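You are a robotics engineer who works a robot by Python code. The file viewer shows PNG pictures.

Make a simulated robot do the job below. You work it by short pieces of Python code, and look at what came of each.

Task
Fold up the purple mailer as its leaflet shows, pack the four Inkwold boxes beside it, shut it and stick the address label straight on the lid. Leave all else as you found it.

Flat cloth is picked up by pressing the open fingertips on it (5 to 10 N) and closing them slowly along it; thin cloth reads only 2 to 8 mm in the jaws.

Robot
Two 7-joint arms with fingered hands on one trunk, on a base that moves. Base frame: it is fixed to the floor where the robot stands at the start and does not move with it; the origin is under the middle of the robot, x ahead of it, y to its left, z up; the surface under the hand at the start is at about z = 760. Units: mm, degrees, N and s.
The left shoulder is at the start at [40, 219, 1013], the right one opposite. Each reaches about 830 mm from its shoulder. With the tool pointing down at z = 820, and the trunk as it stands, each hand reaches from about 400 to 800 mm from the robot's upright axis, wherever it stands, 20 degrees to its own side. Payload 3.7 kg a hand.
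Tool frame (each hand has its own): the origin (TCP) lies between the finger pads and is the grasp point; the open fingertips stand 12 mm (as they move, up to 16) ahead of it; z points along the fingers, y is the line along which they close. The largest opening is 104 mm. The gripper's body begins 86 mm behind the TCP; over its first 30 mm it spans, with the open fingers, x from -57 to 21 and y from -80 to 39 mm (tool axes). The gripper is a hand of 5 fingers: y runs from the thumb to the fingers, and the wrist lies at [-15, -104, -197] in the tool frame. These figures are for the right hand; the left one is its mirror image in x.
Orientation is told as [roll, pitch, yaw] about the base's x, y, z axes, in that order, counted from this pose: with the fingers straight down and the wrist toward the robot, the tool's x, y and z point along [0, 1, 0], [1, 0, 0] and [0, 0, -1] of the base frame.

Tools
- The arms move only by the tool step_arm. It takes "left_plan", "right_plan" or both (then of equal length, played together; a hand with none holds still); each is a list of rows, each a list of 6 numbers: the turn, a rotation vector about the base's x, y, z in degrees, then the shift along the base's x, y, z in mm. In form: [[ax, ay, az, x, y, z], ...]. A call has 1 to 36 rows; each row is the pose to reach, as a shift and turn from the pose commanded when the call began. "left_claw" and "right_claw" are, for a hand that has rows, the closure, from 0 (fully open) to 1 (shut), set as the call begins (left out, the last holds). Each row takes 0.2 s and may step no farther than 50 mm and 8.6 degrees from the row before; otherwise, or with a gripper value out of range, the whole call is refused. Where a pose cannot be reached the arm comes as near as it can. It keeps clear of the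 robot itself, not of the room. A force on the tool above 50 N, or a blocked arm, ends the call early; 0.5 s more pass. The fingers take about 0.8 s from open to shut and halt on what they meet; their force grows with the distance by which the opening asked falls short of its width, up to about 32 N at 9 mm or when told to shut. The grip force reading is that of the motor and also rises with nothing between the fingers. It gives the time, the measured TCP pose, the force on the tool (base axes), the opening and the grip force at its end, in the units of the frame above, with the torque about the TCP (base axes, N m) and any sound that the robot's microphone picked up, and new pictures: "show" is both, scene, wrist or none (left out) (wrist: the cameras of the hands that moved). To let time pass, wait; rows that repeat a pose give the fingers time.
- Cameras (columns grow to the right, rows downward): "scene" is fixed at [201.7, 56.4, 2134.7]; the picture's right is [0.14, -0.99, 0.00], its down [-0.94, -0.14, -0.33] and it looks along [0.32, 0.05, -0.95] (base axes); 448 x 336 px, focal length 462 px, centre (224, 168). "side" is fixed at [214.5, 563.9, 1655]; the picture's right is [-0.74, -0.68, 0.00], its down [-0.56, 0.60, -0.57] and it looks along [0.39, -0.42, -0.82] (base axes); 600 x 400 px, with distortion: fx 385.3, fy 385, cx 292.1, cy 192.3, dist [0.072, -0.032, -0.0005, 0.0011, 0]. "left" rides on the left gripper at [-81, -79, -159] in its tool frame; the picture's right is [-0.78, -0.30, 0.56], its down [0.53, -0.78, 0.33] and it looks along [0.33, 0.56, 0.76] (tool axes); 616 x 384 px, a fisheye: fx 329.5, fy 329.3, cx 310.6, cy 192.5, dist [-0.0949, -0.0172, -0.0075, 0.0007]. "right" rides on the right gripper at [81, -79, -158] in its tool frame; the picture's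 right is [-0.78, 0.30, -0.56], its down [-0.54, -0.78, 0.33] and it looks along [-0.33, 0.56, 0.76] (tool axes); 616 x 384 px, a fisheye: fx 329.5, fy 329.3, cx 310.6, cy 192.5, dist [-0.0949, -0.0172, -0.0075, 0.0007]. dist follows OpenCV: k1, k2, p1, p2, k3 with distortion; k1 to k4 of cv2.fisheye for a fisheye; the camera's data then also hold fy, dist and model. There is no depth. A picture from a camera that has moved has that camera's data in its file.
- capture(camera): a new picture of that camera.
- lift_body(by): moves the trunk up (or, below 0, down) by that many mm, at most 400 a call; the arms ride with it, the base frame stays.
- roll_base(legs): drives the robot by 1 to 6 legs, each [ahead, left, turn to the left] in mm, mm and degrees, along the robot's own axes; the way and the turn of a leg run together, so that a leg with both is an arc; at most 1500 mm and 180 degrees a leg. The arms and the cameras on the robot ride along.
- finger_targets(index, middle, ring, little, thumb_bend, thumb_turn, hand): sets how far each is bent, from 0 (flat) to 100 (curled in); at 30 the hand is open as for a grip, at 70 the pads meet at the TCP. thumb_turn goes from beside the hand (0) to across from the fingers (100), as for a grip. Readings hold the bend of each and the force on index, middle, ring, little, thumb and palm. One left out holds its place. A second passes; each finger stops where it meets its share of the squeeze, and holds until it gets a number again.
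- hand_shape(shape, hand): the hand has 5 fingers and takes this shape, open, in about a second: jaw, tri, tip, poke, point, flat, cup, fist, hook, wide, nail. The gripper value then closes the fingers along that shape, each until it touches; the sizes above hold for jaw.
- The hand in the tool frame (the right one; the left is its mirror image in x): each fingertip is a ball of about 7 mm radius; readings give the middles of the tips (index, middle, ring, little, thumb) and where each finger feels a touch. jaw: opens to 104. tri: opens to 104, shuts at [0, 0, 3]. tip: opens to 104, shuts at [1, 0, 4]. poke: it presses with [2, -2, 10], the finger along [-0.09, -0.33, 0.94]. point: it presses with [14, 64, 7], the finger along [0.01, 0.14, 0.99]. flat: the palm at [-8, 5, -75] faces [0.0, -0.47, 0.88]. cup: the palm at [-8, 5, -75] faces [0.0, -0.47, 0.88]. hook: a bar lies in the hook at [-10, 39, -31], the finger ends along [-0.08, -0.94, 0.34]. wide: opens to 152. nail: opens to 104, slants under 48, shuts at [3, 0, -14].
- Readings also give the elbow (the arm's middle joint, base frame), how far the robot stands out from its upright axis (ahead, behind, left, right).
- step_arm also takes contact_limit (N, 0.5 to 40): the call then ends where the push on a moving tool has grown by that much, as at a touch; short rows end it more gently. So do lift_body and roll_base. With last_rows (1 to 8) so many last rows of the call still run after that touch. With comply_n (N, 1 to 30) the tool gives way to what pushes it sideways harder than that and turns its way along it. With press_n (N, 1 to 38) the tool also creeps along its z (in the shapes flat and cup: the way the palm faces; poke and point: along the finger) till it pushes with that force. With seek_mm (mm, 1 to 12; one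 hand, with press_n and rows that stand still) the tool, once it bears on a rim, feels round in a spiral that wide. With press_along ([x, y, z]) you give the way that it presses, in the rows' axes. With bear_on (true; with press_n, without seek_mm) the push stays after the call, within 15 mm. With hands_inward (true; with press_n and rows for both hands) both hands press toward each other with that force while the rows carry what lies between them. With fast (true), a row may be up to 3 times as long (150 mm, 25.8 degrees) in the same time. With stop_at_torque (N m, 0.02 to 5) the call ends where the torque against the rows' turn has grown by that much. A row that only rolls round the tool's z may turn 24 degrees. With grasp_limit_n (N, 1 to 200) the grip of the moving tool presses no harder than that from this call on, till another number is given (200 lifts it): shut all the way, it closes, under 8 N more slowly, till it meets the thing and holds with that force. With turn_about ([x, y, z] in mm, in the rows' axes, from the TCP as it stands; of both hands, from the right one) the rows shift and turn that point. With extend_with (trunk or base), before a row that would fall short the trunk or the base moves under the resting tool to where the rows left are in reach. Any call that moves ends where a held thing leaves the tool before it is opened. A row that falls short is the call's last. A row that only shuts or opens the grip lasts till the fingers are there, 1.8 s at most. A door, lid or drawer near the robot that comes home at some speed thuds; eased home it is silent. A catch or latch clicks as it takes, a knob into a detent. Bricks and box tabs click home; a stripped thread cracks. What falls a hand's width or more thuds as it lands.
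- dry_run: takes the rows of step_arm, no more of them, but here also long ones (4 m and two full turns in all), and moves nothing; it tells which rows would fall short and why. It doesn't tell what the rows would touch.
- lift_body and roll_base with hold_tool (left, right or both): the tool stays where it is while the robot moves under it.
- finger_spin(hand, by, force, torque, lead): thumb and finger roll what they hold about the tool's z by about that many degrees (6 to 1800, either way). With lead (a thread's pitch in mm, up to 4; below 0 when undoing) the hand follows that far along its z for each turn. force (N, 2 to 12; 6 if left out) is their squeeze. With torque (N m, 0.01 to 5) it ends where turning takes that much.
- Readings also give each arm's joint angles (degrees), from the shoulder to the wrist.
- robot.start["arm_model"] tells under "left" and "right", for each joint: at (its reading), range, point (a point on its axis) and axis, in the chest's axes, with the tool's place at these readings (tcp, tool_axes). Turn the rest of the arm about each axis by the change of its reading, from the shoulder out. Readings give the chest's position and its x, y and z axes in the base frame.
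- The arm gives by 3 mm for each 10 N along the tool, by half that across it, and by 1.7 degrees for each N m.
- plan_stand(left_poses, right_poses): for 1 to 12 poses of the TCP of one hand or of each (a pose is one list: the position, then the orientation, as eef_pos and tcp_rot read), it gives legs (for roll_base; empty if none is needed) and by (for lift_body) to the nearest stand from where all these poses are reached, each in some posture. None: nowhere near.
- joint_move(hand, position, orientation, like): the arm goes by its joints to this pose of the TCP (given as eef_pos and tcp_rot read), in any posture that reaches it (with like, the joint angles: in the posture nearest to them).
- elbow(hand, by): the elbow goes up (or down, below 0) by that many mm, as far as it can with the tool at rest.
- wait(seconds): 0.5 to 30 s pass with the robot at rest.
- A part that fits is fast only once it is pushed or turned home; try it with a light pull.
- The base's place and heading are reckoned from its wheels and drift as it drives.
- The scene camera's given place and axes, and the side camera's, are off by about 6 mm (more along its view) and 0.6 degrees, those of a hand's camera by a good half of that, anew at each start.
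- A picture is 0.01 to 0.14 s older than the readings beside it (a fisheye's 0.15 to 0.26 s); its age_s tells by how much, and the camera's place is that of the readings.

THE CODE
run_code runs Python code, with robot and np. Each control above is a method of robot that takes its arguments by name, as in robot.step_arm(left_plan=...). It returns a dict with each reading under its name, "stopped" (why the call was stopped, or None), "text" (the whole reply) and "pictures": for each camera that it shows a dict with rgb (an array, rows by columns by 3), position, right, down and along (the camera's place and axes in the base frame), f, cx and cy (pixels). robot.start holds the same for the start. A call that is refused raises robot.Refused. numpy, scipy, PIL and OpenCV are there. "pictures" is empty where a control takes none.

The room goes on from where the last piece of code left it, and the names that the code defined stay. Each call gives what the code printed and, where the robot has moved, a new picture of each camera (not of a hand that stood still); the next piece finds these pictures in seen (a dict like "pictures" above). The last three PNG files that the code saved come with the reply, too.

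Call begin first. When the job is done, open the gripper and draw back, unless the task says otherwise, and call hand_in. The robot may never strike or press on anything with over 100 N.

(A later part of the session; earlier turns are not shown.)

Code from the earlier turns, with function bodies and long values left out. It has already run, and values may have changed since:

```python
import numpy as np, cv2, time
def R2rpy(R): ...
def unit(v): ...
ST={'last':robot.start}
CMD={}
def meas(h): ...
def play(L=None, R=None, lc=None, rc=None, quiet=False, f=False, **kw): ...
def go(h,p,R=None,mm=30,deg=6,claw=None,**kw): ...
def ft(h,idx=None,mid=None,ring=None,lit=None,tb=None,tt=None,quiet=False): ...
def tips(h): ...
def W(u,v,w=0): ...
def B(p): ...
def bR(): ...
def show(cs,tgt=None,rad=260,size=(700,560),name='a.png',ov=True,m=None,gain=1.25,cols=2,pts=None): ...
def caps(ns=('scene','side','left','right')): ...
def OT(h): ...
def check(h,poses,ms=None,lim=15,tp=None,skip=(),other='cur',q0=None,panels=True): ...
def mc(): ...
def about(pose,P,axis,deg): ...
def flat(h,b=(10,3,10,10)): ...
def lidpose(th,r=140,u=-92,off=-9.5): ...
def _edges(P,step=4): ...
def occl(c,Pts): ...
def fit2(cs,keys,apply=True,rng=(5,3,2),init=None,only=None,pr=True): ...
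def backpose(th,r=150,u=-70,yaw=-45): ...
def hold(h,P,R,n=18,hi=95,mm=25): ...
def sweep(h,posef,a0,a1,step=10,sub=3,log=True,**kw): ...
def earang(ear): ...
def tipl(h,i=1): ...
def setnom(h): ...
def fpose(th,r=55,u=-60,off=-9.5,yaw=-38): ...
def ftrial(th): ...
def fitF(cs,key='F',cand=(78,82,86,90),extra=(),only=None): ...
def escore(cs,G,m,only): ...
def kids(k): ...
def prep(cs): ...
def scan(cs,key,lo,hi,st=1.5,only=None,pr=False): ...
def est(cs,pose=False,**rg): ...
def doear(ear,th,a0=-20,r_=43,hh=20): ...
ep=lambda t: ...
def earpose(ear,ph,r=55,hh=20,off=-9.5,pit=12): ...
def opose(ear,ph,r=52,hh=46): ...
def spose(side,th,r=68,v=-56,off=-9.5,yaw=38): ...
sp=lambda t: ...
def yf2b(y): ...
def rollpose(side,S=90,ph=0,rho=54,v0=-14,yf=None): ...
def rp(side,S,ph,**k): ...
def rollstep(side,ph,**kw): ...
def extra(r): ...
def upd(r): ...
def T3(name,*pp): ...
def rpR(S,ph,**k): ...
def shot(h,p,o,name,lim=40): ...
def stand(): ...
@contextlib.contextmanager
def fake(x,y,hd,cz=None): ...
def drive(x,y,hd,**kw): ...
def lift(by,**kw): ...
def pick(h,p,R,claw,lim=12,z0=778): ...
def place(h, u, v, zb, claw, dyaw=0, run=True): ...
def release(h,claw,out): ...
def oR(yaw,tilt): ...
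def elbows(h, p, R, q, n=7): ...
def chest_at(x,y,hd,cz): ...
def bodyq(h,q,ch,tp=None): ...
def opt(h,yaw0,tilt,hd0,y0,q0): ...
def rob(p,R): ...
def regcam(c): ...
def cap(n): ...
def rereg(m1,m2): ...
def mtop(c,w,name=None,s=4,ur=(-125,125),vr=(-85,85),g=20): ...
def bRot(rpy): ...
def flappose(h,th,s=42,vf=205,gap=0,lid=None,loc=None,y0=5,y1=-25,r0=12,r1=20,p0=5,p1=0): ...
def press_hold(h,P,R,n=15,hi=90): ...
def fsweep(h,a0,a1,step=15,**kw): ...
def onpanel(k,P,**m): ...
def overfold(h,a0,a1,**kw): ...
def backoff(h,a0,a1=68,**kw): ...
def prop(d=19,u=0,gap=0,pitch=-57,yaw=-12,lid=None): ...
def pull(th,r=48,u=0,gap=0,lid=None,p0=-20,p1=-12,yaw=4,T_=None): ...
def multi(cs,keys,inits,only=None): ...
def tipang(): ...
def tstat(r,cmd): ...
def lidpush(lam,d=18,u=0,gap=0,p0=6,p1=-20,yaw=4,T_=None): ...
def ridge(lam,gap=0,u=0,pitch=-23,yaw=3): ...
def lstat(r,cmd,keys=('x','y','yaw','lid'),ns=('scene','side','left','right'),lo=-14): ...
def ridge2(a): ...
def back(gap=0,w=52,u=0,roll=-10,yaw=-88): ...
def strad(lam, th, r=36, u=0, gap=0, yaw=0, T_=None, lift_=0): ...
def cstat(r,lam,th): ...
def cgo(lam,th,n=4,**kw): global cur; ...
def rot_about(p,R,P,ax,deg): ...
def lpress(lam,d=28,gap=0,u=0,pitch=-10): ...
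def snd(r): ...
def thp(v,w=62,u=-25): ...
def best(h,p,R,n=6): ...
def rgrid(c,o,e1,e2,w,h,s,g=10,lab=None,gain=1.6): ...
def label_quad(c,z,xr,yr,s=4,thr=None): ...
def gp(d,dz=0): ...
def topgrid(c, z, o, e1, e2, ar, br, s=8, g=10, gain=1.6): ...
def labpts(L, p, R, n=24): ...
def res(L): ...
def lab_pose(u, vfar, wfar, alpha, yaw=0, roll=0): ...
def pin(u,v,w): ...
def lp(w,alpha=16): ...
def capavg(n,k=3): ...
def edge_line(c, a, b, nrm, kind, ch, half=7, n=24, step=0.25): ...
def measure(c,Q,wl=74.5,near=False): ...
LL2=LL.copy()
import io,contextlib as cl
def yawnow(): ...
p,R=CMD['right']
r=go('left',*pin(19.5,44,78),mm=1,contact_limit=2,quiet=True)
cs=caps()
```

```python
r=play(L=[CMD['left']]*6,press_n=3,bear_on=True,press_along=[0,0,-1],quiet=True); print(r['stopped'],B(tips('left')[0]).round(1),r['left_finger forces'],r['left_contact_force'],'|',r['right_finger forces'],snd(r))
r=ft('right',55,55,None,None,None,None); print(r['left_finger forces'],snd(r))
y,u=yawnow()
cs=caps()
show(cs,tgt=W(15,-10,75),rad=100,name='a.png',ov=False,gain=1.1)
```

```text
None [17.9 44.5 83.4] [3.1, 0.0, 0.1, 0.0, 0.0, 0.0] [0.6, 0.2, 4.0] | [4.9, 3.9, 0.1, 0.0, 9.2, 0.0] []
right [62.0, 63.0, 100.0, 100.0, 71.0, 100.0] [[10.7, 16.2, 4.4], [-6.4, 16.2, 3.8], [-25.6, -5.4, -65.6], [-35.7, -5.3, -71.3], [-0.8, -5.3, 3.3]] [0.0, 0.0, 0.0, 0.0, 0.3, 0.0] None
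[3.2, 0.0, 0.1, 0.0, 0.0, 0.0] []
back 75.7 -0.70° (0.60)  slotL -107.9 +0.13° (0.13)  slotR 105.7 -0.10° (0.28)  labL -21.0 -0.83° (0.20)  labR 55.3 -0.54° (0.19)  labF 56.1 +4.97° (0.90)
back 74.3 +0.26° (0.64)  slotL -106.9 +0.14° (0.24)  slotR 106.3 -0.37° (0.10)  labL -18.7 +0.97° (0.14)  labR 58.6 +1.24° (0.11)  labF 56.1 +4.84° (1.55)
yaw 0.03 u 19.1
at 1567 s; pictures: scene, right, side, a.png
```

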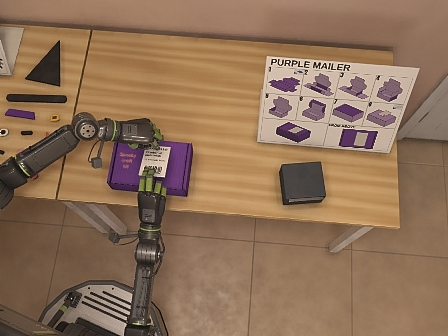

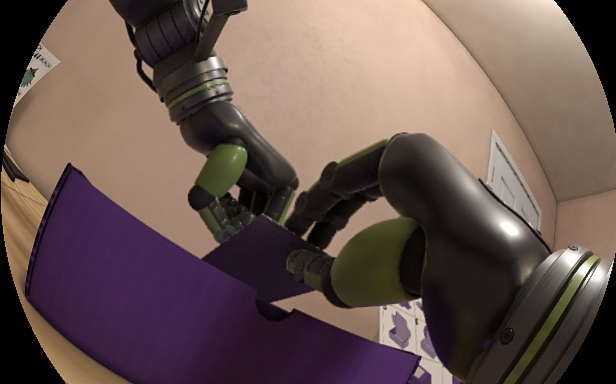

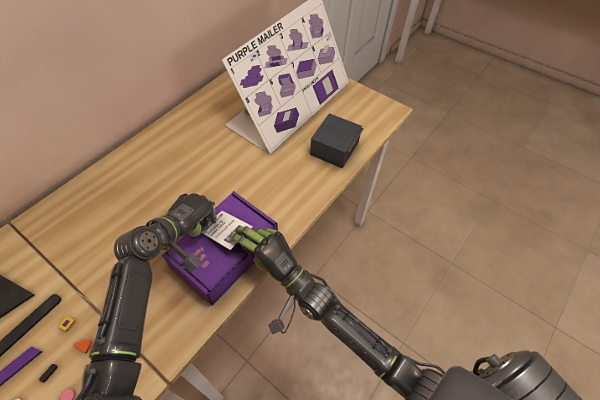

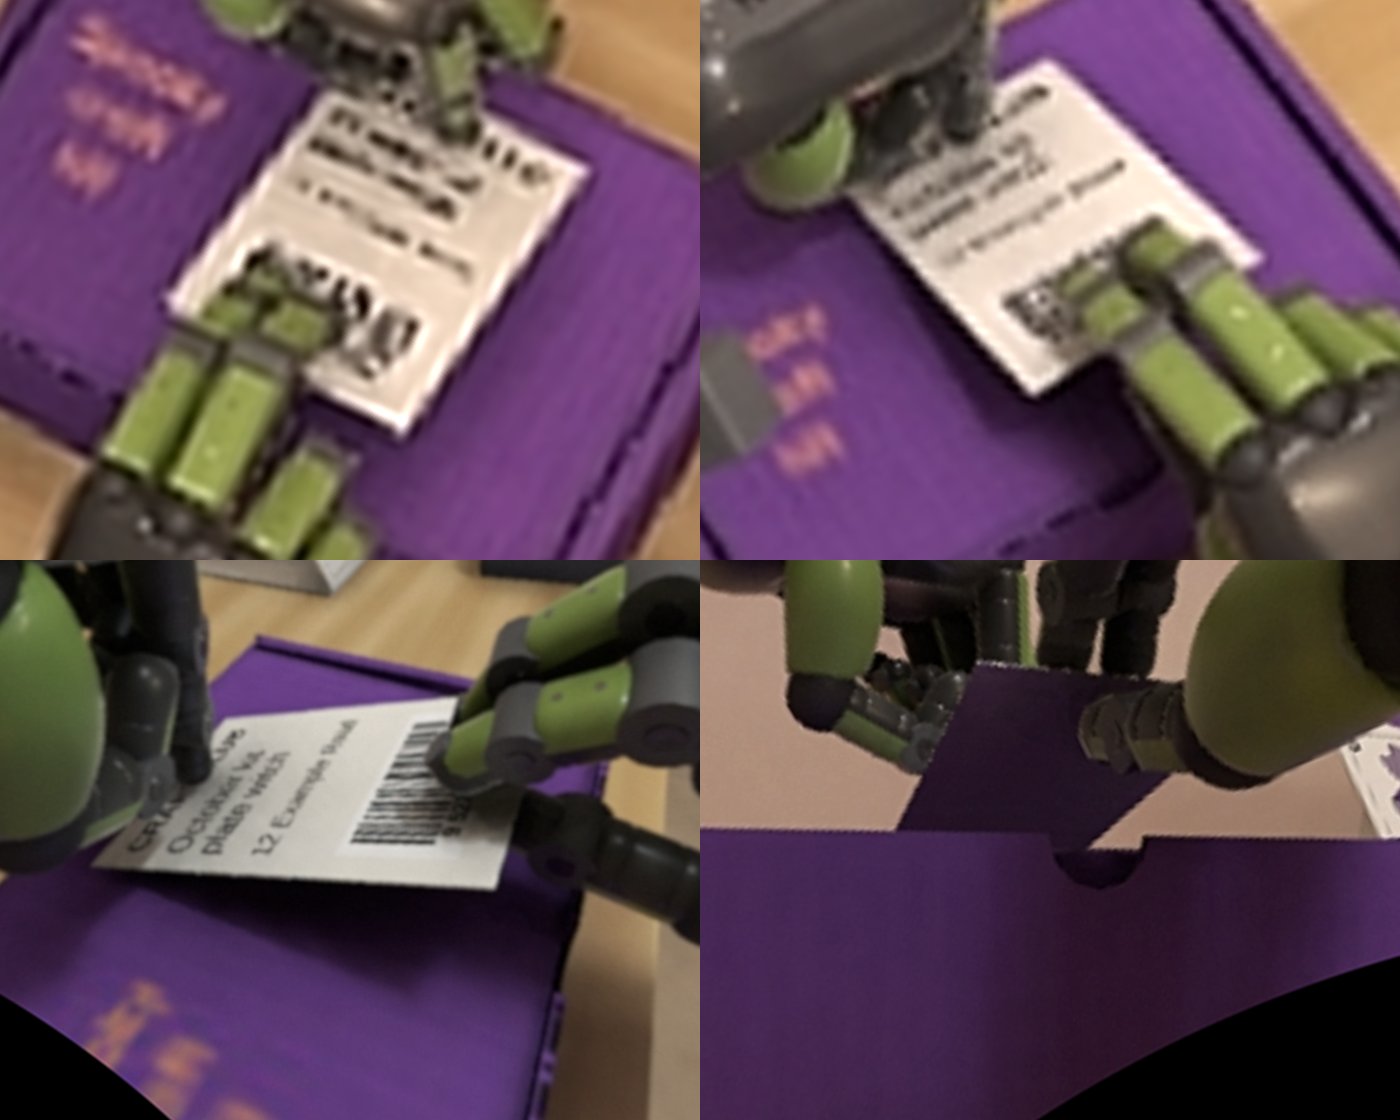

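```python
print(B(tips('right')[4]).round(1))
p,R=CMD['right']; V=bR()[:,1]
th=tips('right')[4]
p1,R1=rot_about(p,R,th,-bR()[:,0],6)
print(R2rpy(R1))
p1=p1-5*V+[0,0,-9]
check('right',[(p1,R1)],lim=20,other=None,tp=np.array(ST['last']['right_fingertips']))
r=go('right',p1,R1,mm=.6,deg=.5,quiet=True,contact_limit=2.0); print(r['stopped'],B(tips('right')[4]).round(1),r['right_finger forces'],r['right_touch'],r['left_finger forces'],snd(r))
cs=caps()
show(cs,tgt=W(15,-10,75),rad=100,name='a.png',ov=False,gain=1.1)
```

```text
[ 20.9 -45.4  98.6]
[  0.9 -71.8  -1.4]
right n=1 ikerr 0 (26, 'J2', 0) [  3.   3. -16.  98.   6.   9.  -2.] F:0(th@0) lid:4(th@0) tuck:5(th@0)
Traceback (most recent call last):
  File "code230", line 8, in <module>
    r=go('right',p1,R1,mm=.6,deg=.5,quiet=True,contact_limit=2.0); print(r['stopped'],B(tips('right')[4]).round(1),r['right_finger forces'],r['right_touch'],r['left_finger forces'],snd(r))
                                                                                                                                            ~^^^^^^^^^^^^^^^
KeyError: 'right_touch'
at 1571 s; pictures: scene, right, side
```

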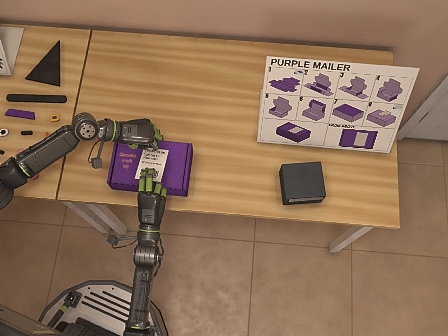

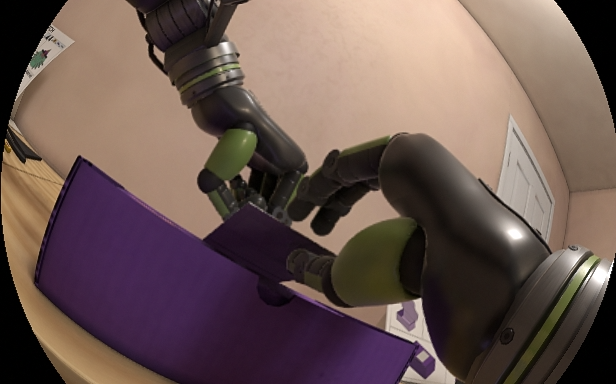

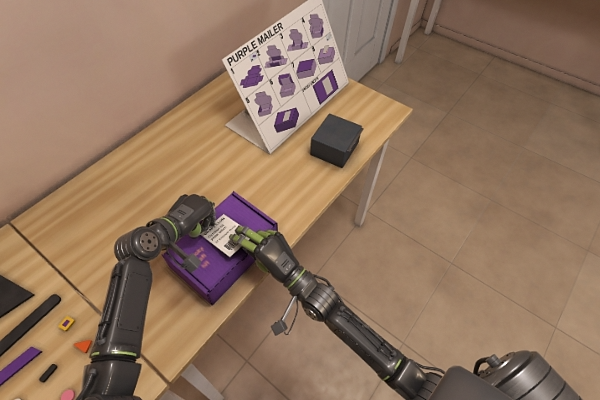

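```python
r=ST['last']; print(r['stopped'],B(tips('right')[4]).round(1),r['right_finger forces'],r['left_finger forces'],B(tips('left')[0]).round(1),snd(r))
def flatQ(u=19,v=0,tilt=0,wf=74.3):
    a=np.radians(tilt); vf=v+57
    return np.array([W(u-38,vf-114*np.cos(a),wf+114*np.sin(a)),W(u-38,vf,wf),W(u+38,vf,wf),W(u+38,vf-114*np.cos(a),wf+114*np.sin(a))])
cs=[capavg('scene',2),capavg('side',2),cap('left'),cap('right')]
Q=flatQ(19,-1,11.5)
for c in cs[:3]: measure(c,Q)
show(cs,tgt=W(15,-10,75),rad=100,name='a.png',ov=False,gain=1.1,pts=list(Q))
```

```text
None [ 20.2 -49.2  90.2] [0.0, 0.0, 0.0, 0.0, 0.3, 0.0] [2.5, 0.1, 0.1, 0.1, 0.1, 0.1] [12.2 41.5 80.7] []
back 75.1 -0.37° (0.58)  slotL -107.9 +0.11° (0.13)  slotR 105.7 -0.06° (0.28)  labL -17.8 -2.83° (3.72)  labR 54.0 +5.30° (1.59)  labF 57.4 -0.14° (3.42)
back 74.3 +0.12° (1.71)  slotL -106.5 -0.32° (0.23)  slotR 106.3 -0.35° (0.09)  labL -23.1 +3.96° (1.09)  labR 51.5 +1.81° (0.88)  labF 53.7 +1.43° (2.05)
back 71.8 +0.80° (0.88)  slotL -108.5 +3.96° (2.25)  slotR 103.8 -1.35° (0.08)  labL -23.9 -2.29° (3.15)  labR 54.0 -0.13° (3.28)  labF 56.8 -7.49° (1.92)
at 1571 s; pictures: a.png
```

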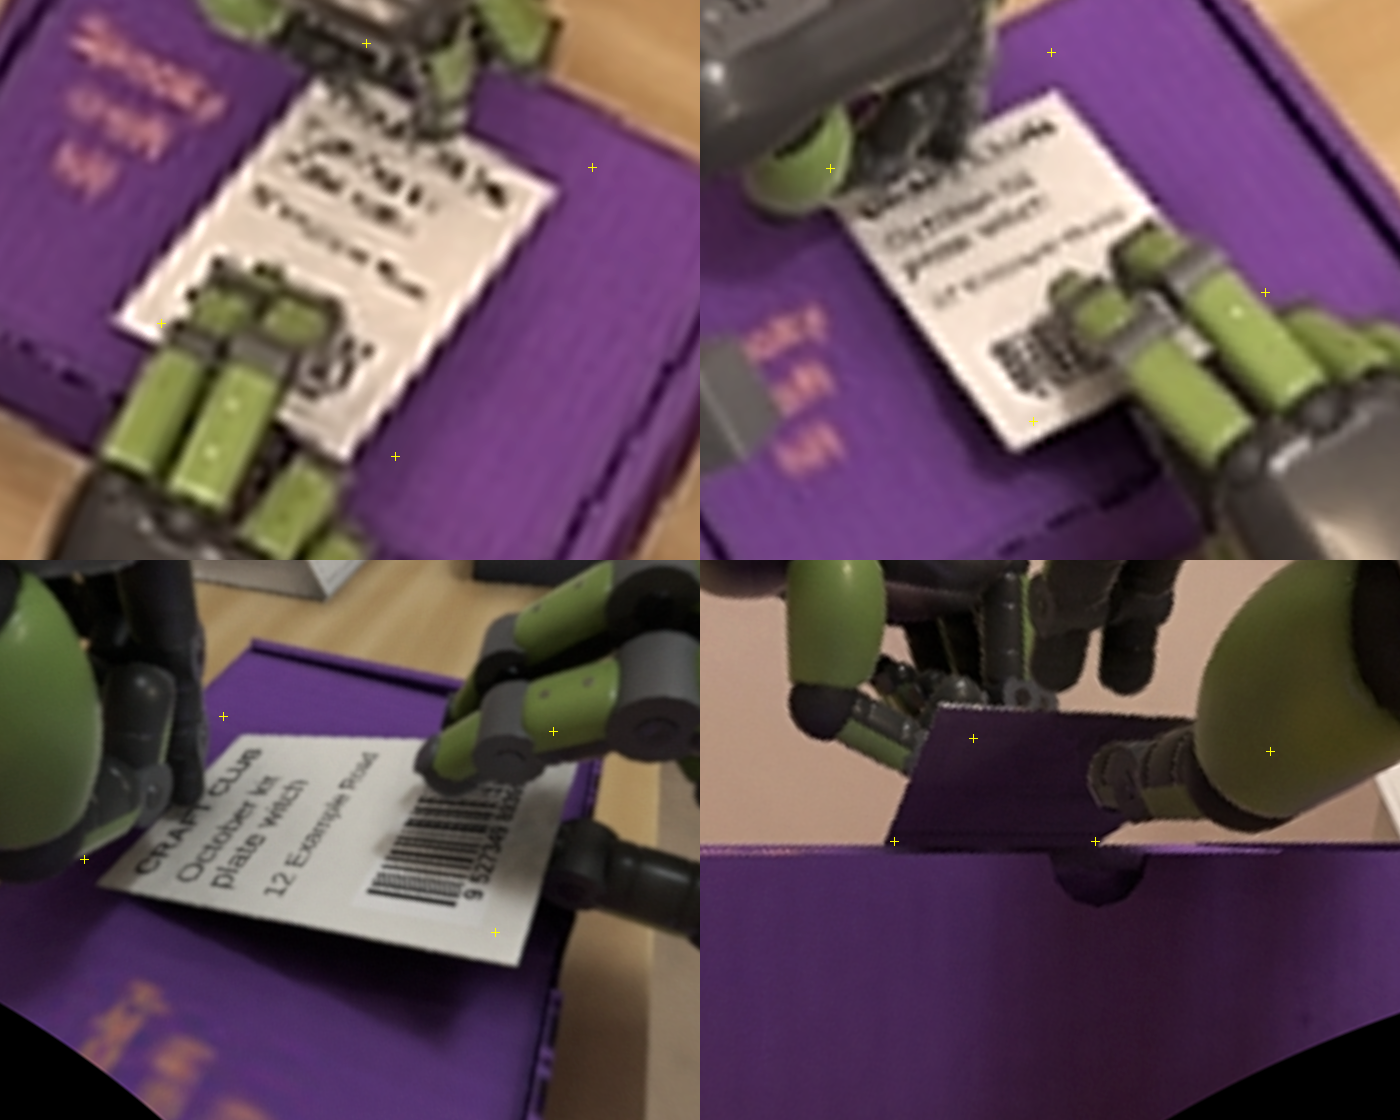

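```python
def Qof(x,wf=74.3):
    u,vf,yaw,tilt=x[:4]; a=np.radians(tilt); c,s=np.cos(np.radians(yaw)),np.sin(np.radians(yaw))
    out=[]
    for du,d in ((-38,114),(-38,0),(38,0),(38,114)):
        dv=-d*np.cos(a); out.append(W(u+c*du-s*dv,vf+s*du+c*dv,wf+d*np.sin(a)))
    return np.array(out)
x=[10.5,47,-1.5,12]
Q=Qof(x)
for c in cs[:3]: measure(c,Q)
show(cs,tgt=W(15,-10,75),rad=100,name='a.png',ov=False,gain=1.1,pts=list(Q))
print(CMD['left'][0],meas('left')[0],R2rpy(meas('left')[1]),ST['last']['left_fingertips'][0],ST['last']['chest position'])
print(ST['last']['text'])
```

```text
back 75.1 -0.37° (0.58)  slotL -107.9 +0.11° (0.13)  slotR 105.7 -0.06° (0.28)  labL -29.8 -3.40° (0.20)  labR 47.0 -2.73° (0.25)  labF 47.0 -1.83° (0.45)
back 74.3 +0.12° (1.71)  slotL -106.5 -0.32° (0.23)  slotR 106.3 -0.35° (0.09)  labL -26.8 -1.70° (0.08)  labR 50.1 -0.69° (0.27)  labF 46.9 -1.10° (0.62)
back 71.8 +0.80° (0.88)  slotL -108.5 +3.96° (2.25)  slotR 103.8 -1.35° (0.08)  labL -25.6 -0.08° (0.06)  labR 49.0 -4.15° (2.07)  labF 46.2 -2.50° (0.21)
[670.1 314.  848.6] [669.3 314.4 846.5] [  0.  -22.2 -80.3] [-3.1, -5.3, 1.6] [58.9, 541.3, 1106.5]
time: 1570.9
left_eef_pos: [669.3, 314.4, 846.5]
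left_tcp_rot: [0.0, -22.2, -80.3]
left_contact_force: [-0.5, 0.0, 1.5]
left_still pressing with: 3
left_wrist_torque: [-0.01, 0.0, 0.03]
left_gripper_width: 0.0
left_grasp_force: 0.1
left_shape: poke
left_bend: [73.0, 93.0, 95.0, 96.0, 100.0, 100.0]
left_finger forces: [2.5, 0.1, 0.1, 0.1, 0.1, 0.1]
left_fingertips: [[-3.1, -5.3, 1.6], [8.7, -4.4, -47.4], [24.5, -6.8, -55.4], [36.4, -8.3, -60.2], [-5.4, -2.8, -41.2]]
left_touch: [[-6.1, -2.6, 9.4], -, -, -, -]
left_joint angles: [65.8, 10.4, -58.9, 50.2, 94.1, -45.1, -47.1]
left_elbow: [446.8, 696.0, 987.3]
right_eef_pos: [573.3, 311.1, 858.6]
right_tcp_rot: [1.1, -71.4, -1.3]
right_contact_force: [-0.3, 0.1, -0.2]
right_wrist_torque: [0.01, -0.02, -0.02]
right_gripper_width: 16.9
right_grasp_force: 0.4
right_shape: fingers
right_bend: [55.0, 56.0, 100.0, 100.0, 74.0, 100.0]
right_finger forces: [0.0, 0.0, 0.0, 0.0, 0.3, 0.0]
right_fingertips: [[13.9, 24.6, 4.1], [-5.7, 25.3, 3.6], [-25.6, -5.4, -65.6], [-35.7, -5.3, -71.3], [-0.8, -5.3, 3.3]]
right_joint angles: [2.4, 3.4, -16.1, 98.8, 5.8, 8.5, -1.6]
right_elbow: [59.0, 295.0, 791.0]
right joints allow a turn about the tool's z of: [10.0, -140.0]
trunk travel left (down, up): [-344.0, 127.0]
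robot x, y, heading: [59.0, 543.7, -16.6]
stands out: [706.0, 377.0, 339.0, 288.0]
chest position: [58.9, 541.3, 1106.5]
chest axes: [[0.9579, -0.2869, -0.0017], [0.2869, 0.9579, 0.0], [0.0017, -0.0005, 1.0]]
at 1571 s; pictures: a.png
```

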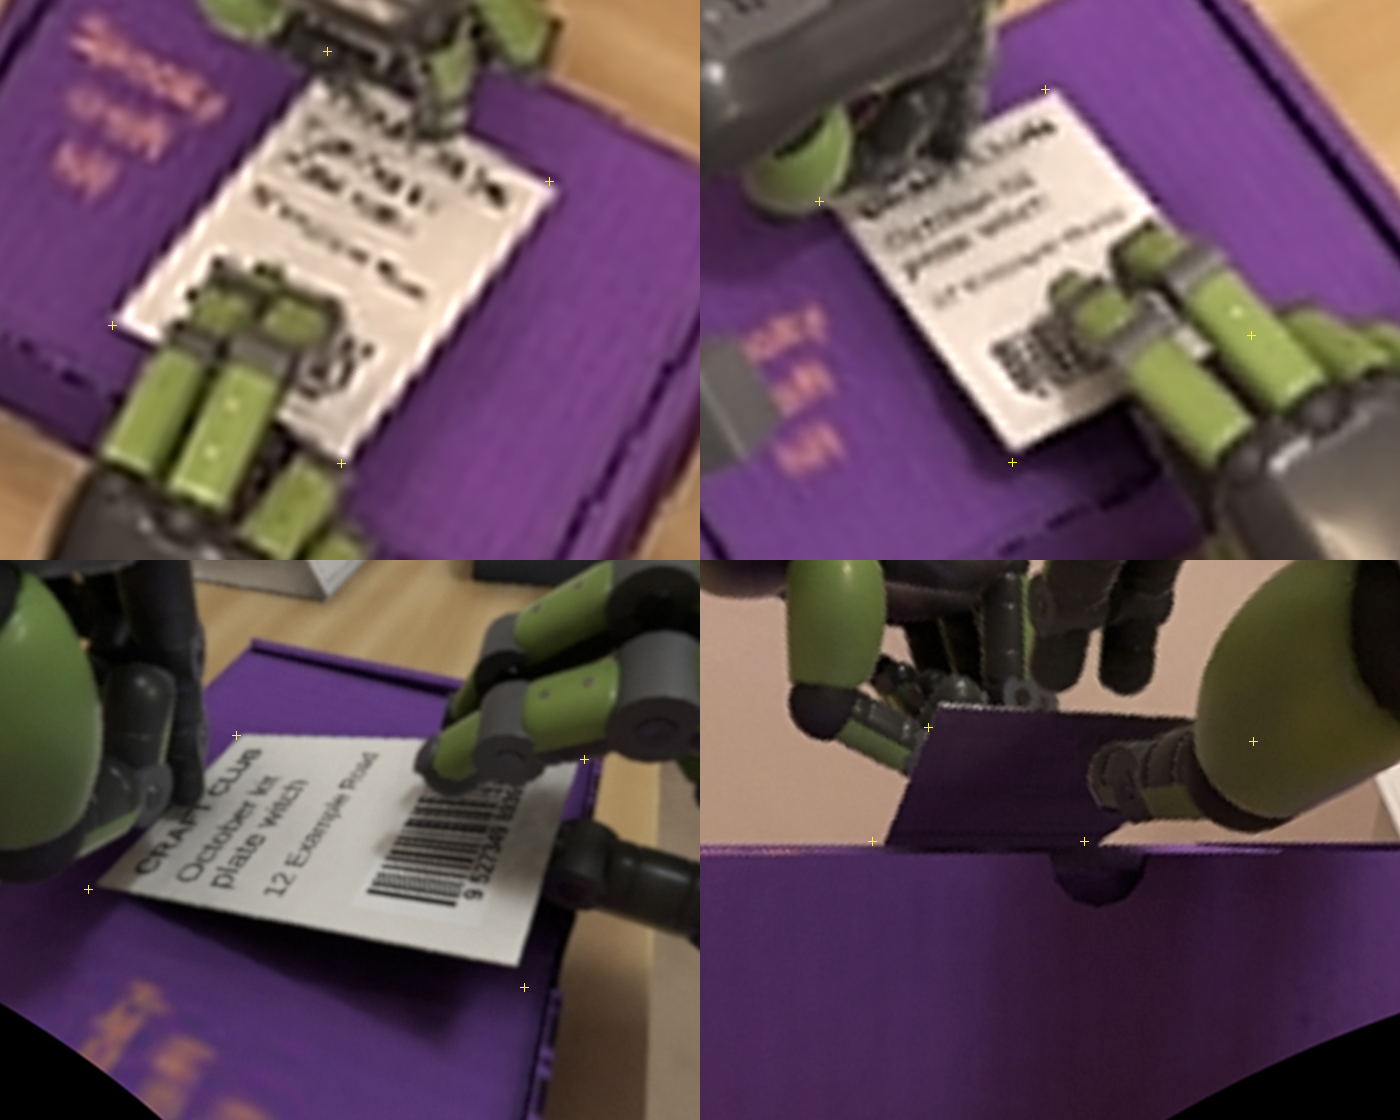

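```python
CMD['left']=meas('left')
pl,Rl_=CMD['left']
r=play(L=[(pl+[0,0,3],Rl_),(pl+[0,0,7],Rl_),(pl+[0,0,10],Rl_)],quiet=True); print(r['stopped'],B(tips('left')[0]).round(1),r['left_finger forces'],r['left_fingertips'][0],r['right_finger forces'],B(meas('left')[0]),B(CMD['left'][0]))
def lab_meas(x,n=2,pr=True,its=2):
    cs=[capavg('scene',n),capavg('side',n)]; x=np.array(x,float)
    for it in range(its):
        Q=Qof(x); o=[]
        for c in cs:
            with cl.redirect_stdout(io.StringIO() if (it<its-1 or not pr) else sys.stdout): o.append(measure(c,Q))
        def comb(d,i):
            w=np.array([1/(d[k][2]+.1)**2 for k in('labL','labR')]); v=np.array([d['labL'][i]+(38 if i==0 else 0),d['labR'][i]-(38 if i==0 else 0)]); return w@v/w.sum()
        ys=np.array([comb(d,1) for d in o]); us=np.array([comb(d,0) for d in o])+[1.1,.1]
        yaw=ys@[.6,.4]; uc=us@[.6,.4]
        x[3]+=(ys[1]-ys[0])/.51*.8
        x[2]=yaw; x[0]=uc-57*np.sin(np.radians(yaw))
        # far edge from its right third (the finger hides the rest)
        Q=Qof(x); l=unit(Q[2]-Q[1]); f=unit(Q[1]-Q[0]); vs=[]
        for c in cs:
            oo,a,e=edge_line(c,Q[2]-l*24,Q[2]-l*4,f,-1,(0,1,0),n=10); vs.append(oo)
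        x[1]+=np.mean(vs)
    print('u_far %.1f v_far %.1f yaw %.2f tilt %.1f  centre u %.1f'%(*x,uc)); return x,cs
import sys
x,cs=lab_meas([10.5,47,-2.3,14.5])
show(cs+[cap('left'),cap('right')],tgt=W(15,-10,75),rad=100,name='a.png',ov=False,gain=1.1,pts=list(Qof(x)))
```

```text
None [14.9 43.2 89.7] [0.1, 0.0, 0.1, 0.0, 0.0, 0.0] [-2.9, -3.3, 2.1] [0.0, 0.1, 0.0, 0.0, 0.0, 0.0] [16.6 46.4 92.9] [15.9 45.3 94.2]
back 78.1 -2.34° (0.89)  slotL -108.0 +0.23° (0.11)  slotR 105.7 -0.10° (0.28)  labL -29.1 -2.50° (0.24)  labR 47.5 -2.43° (0.37)  labF 46.2 -1.09° (0.66)
back 74.9 -0.06° (0.24)  slotL -106.7 +0.01° (0.13)  slotR 106.3 -0.39° (0.10)  labL -27.7 -2.48° (0.13)  labR 49.2 -0.84° (0.73)  labF 46.7 -1.73° (0.30)
u_far 12.7 v_far 46.7 yaw -2.43 tilt 15.4  centre u 10.3
at 1572 s; pictures: scene, left, side, a.png
```

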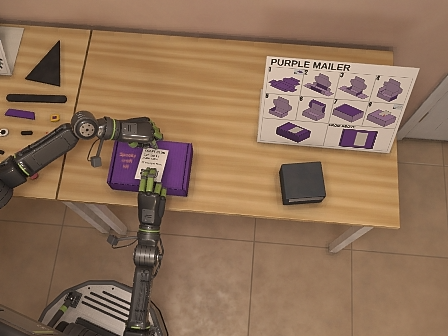

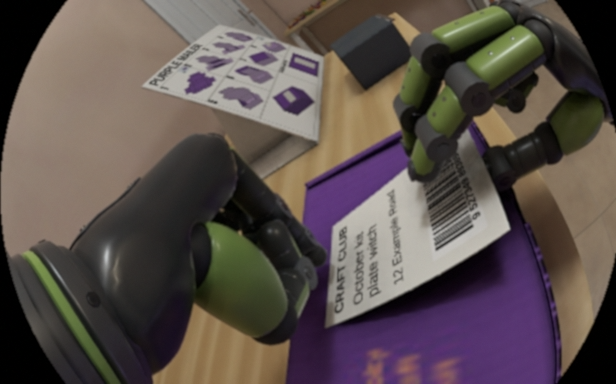

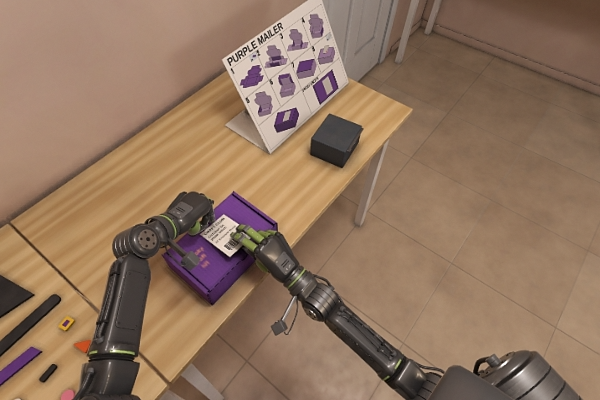

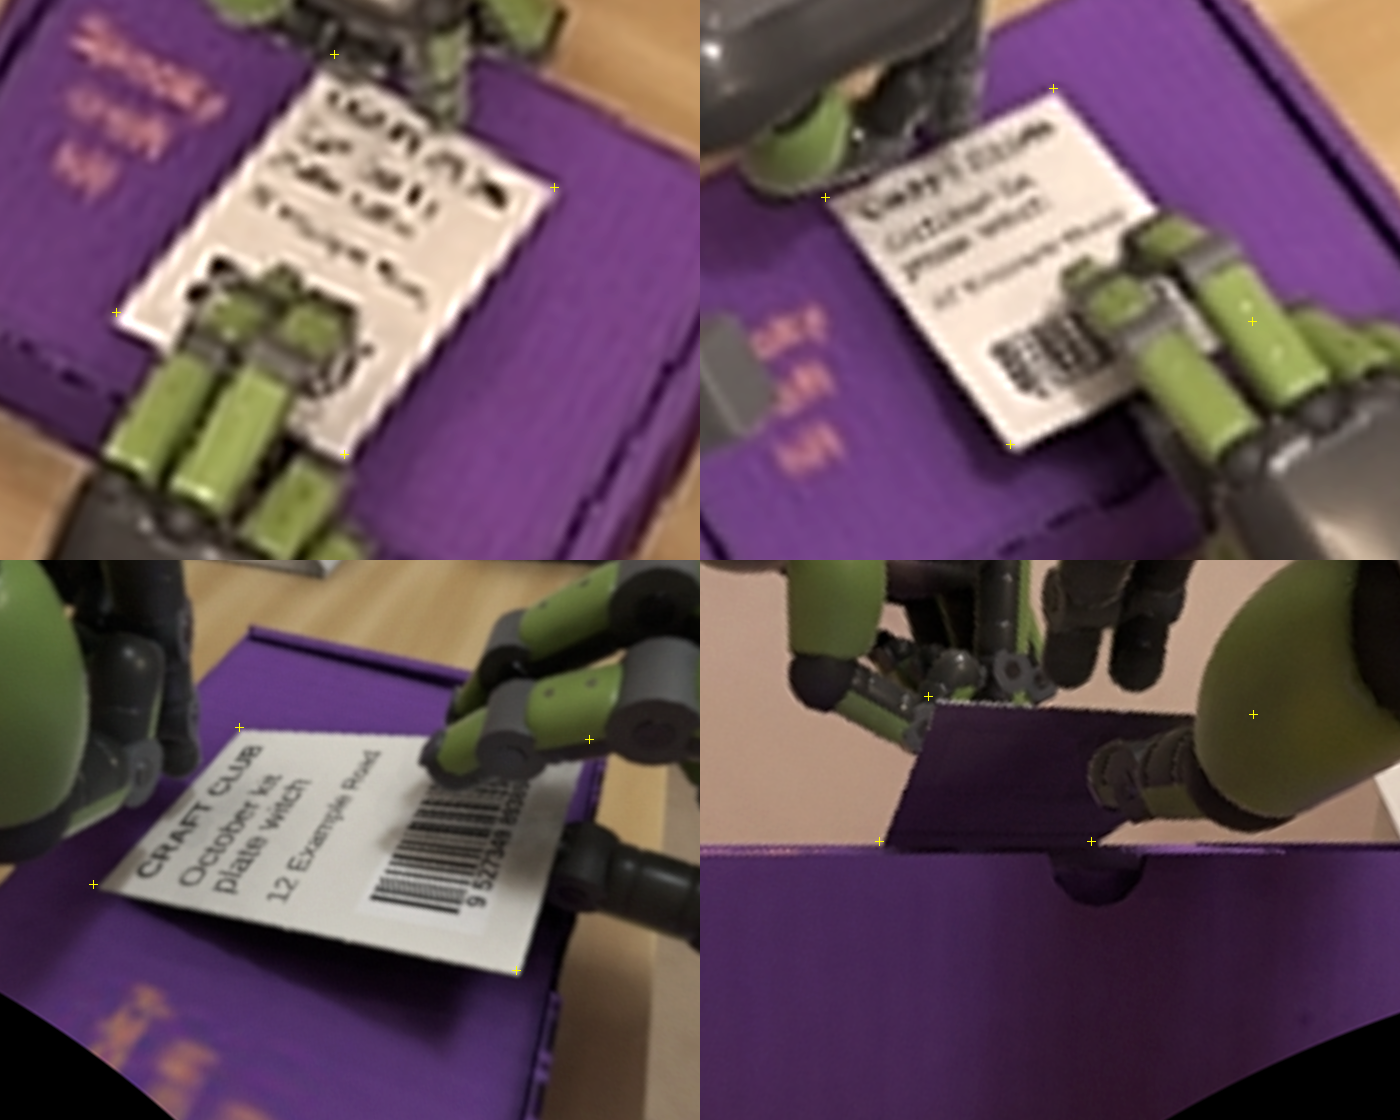

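```python
TLp=np.array(ST['last']['left_fingertips']); TLp[0]=[-2.5,-2.5,2.4]
r=play(L=[pin(12,38,91),pin(12,33,88),pin(12,33,86),pin(12,33,86)],quiet=True); print(r['stopped'],B(tips('left')[0]).round(1),r['left_finger forces'][0])
def seat(target=.8,mx=12,dz=.5):
    for k in range(mx):
        r=ST['last']
        if r['left_finger forces'][0]>=target: break
        p,R=CMD['left']; r=play(L=[(p-[0,0,dz],R)],quiet=True)
        print(k,B(tips('left')[0]).round(1),r['left_finger forces'][0],r['right_finger forces'][4],r['left_fingertips'][0])
seat()
x,cs=lab_meas(x,n=1,pr=False)
```

```text
None [13.1 32.6 85.1] 0.0
0 [13.1 32.5 85.2] 0.0 0.1 [-2.9, -3.3, 2.1]
1 [13.1 31.6 84.3] 0.1 0.1 [-2.9, -3.3, 2.1]
2 [13.2 31.5 84.5] 0.1 0.0 [-2.9, -3.3, 2.1]
3 [12.9 32.2 82.8] 0.4 0.2 [-2.9, -3.3, 2.1]
4 [16.  33.3 82.5] 0.4 0.1 [-2.5, 0.0, 3.4]
5 [17.2 35.7 83.3] 0.4 0.0 [-1.8, 1.4, 3.6]
6 [16.  34.9 82.5] 0.9 0.0 [-2.4, 0.1, 3.9]
u_far 10.4 v_far 44.2 yaw -2.29 tilt 14.5  centre u 8.1
at 1577 s; pictures: scene, left, side
```

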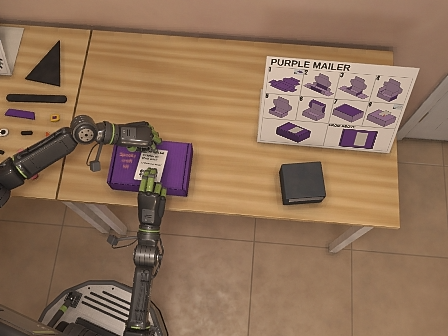

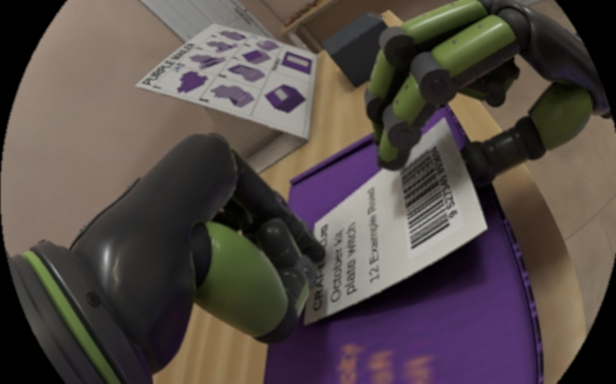

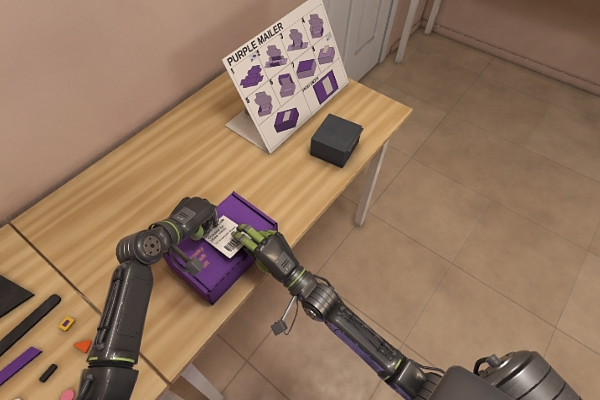

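```python
U,V=bR()[:,0],bR()[:,1]
def drag(dl,dr,n=5,dzl=0,dzr=0):
    pl,Rl_=CMD['left']; pr,Rr=CMD['right']
    Lr=[(pl+(dl[0]*U+dl[1]*V+[0,0,dzl])*s,Rl_) for s in np.linspace(0,1,n+1)[1:]]
    Rr_=[(pr+(dr[0]*U+dr[1]*V+[0,0,dzr])*s,Rr) for s in np.linspace(0,1,n+1)[1:]]
    r=play(L=Lr,R=Rr_,quiet=True)
    print(r['stopped'],'L',B(tips('left')[0]).round(1),r['left_finger forces'][0],'R',B(tips('right')[4]).round(1),r['right_finger forces'],snd(r)); return r
drag((8,11),(12,9))
x,cs=lab_meas([x[0]+8,x[1]+10,-.5,x[3]],n=1,pr=True,its=3)
show(cs+[cap('left'),cap('right')],tgt=W(15,-10,75),rad=100,name='a.png',ov=False,gain=1.1,pts=list(Qof(x)))
```

```text
None L [24.  46.2 82. ] 0.0 R [ 32.4 -42.4  89.4] [0.0, 0.0, 0.0, 0.1, 0.1, 0.1] []
back 76.4 -1.21° (0.58)  slotL -108.0 +0.26° (0.17)  slotR 105.8 -0.12° (0.25)  labL -26.5 +2.24° (0.29)  labR 49.9 +2.52° (0.21)  labF 48.7 +2.68° (0.53)
back 74.8 +0.03° (0.67)  slotL -106.7 -0.10° (0.10)  slotR 106.3 -0.38° (0.09)  labL -24.9 +2.47° (0.08)  labR 50.9 +1.53° (0.33)  labF 48.8 +2.57° (1.33)
u_far 10.6 v_far 48.1 yaw 2.38 tilt 14.8  centre u 13.0
at 1578 s; pictures: scene, right, left, side, a.png
```

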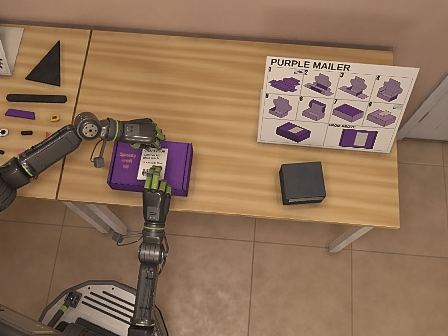

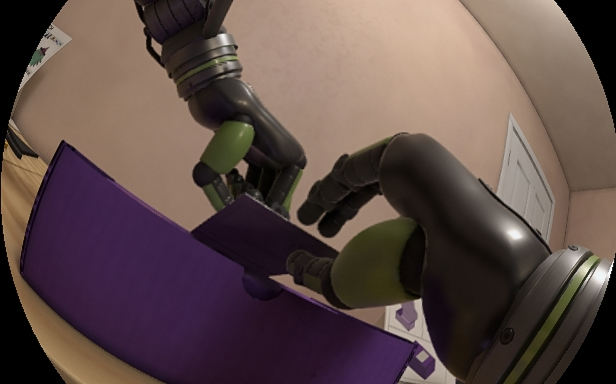

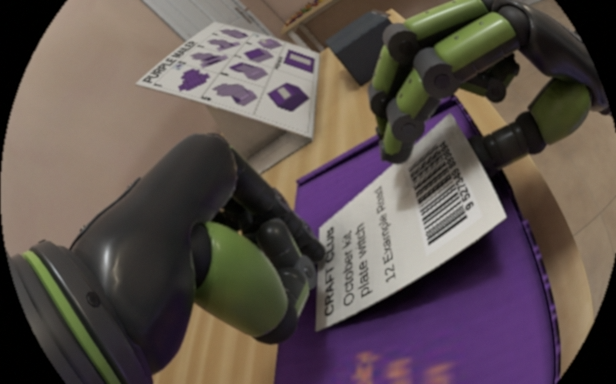

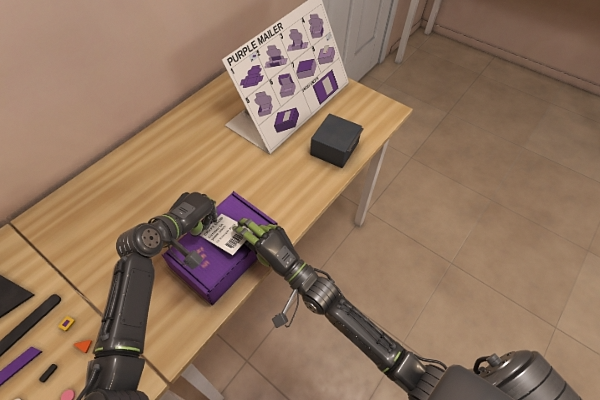

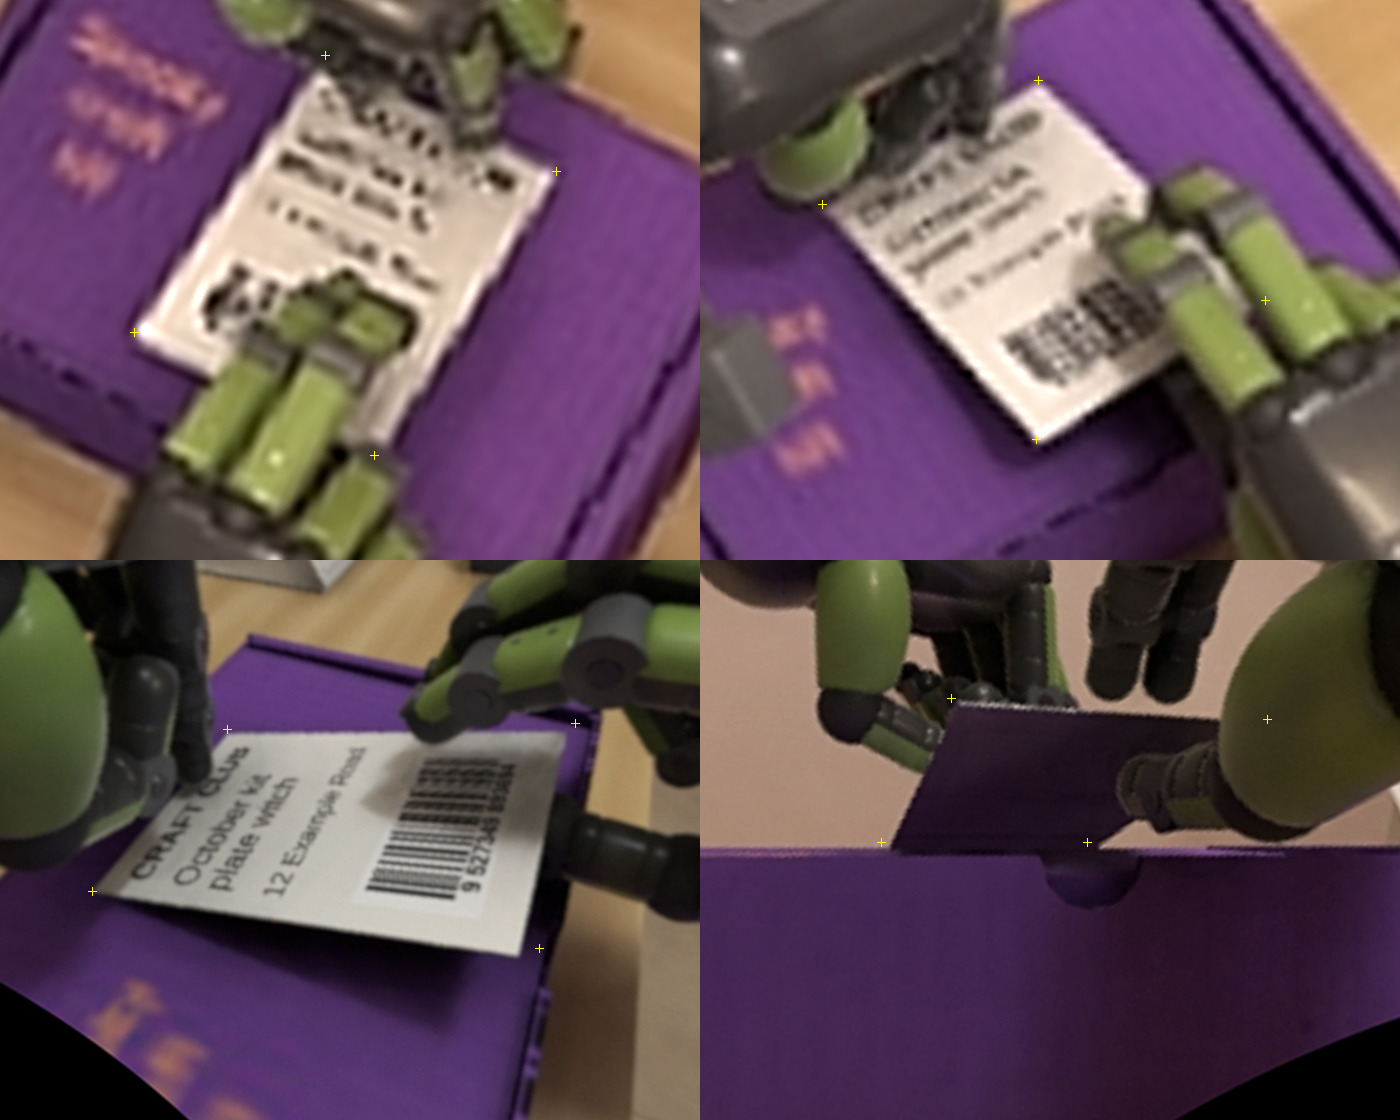

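```python
r=play(L=[pin(22,44,90),pin(15,48,100),pin(-10,55,118)],quiet=True)
for k in range(5):
    r=ft('right',75,75,None,None,None,None)
    if min(r['right_finger forces'][:2])>1.5: break
print(r.get('right_touch'))
x,cs=lab_meas(x,n=1,pr=True,its=3)
show(cs+[cap('left'),cap('right')],tgt=W(15,-10,75),rad=100,name='a.png',ov=False,gain=1.1,pts=list(Qof(x)))
```

```text
right [71.0, 71.0, 100.0, 100.0, 71.0, 100.0] [[5.4, 8.3, 0.0], [-10.1, 9.8, -0.6], [-25.6, -5.4, -65.6], [-35.7, -5.3, -71.3], [0.1, -5.6, 1.9]] [0.5, 0.2, 0.0, 0.2, 0.7, 0.1] None
right [74.0, 74.0, 100.0, 100.0, 70.0, 100.0] [[6.0, 0.9, -2.1], [-9.6, 1.1, -4.2], [-25.6, -5.4, -65.6], [-35.7, -5.3, -71.3], [-0.4, -9.7, 3.7]] [1.8, 2.1, 0.0, 0.1, 3.9, 0.0] None
[[6.1, -4.3, -1.1], [-5.9, -5.9, 0.5], None, None, [0.1, -3.7, 3.7]]
back 74.5 +0.29° (0.77)  slotL -107.9 +0.17° (0.12)  slotR 105.7 -0.09° (0.28)  labL -28.1 +2.79° (0.23)  labR 49.1 +2.77° (0.27)  labF 51.9 +0.53° (0.33)
back 75.0 -0.04° (0.07)  slotL -107.9 +2.14° (1.28)  slotR 106.3 -0.39° (0.11)  labL -23.6 +2.51° (0.08)  labR 50.4 +0.25° (1.17)  labF 53.1 +0.44° (0.09)
u_far 10.0 v_far 51.5 yaw 2.66 tilt 8.4  centre u 12.7
at 1581 s; pictures: scene, right, left, side, a.png
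```

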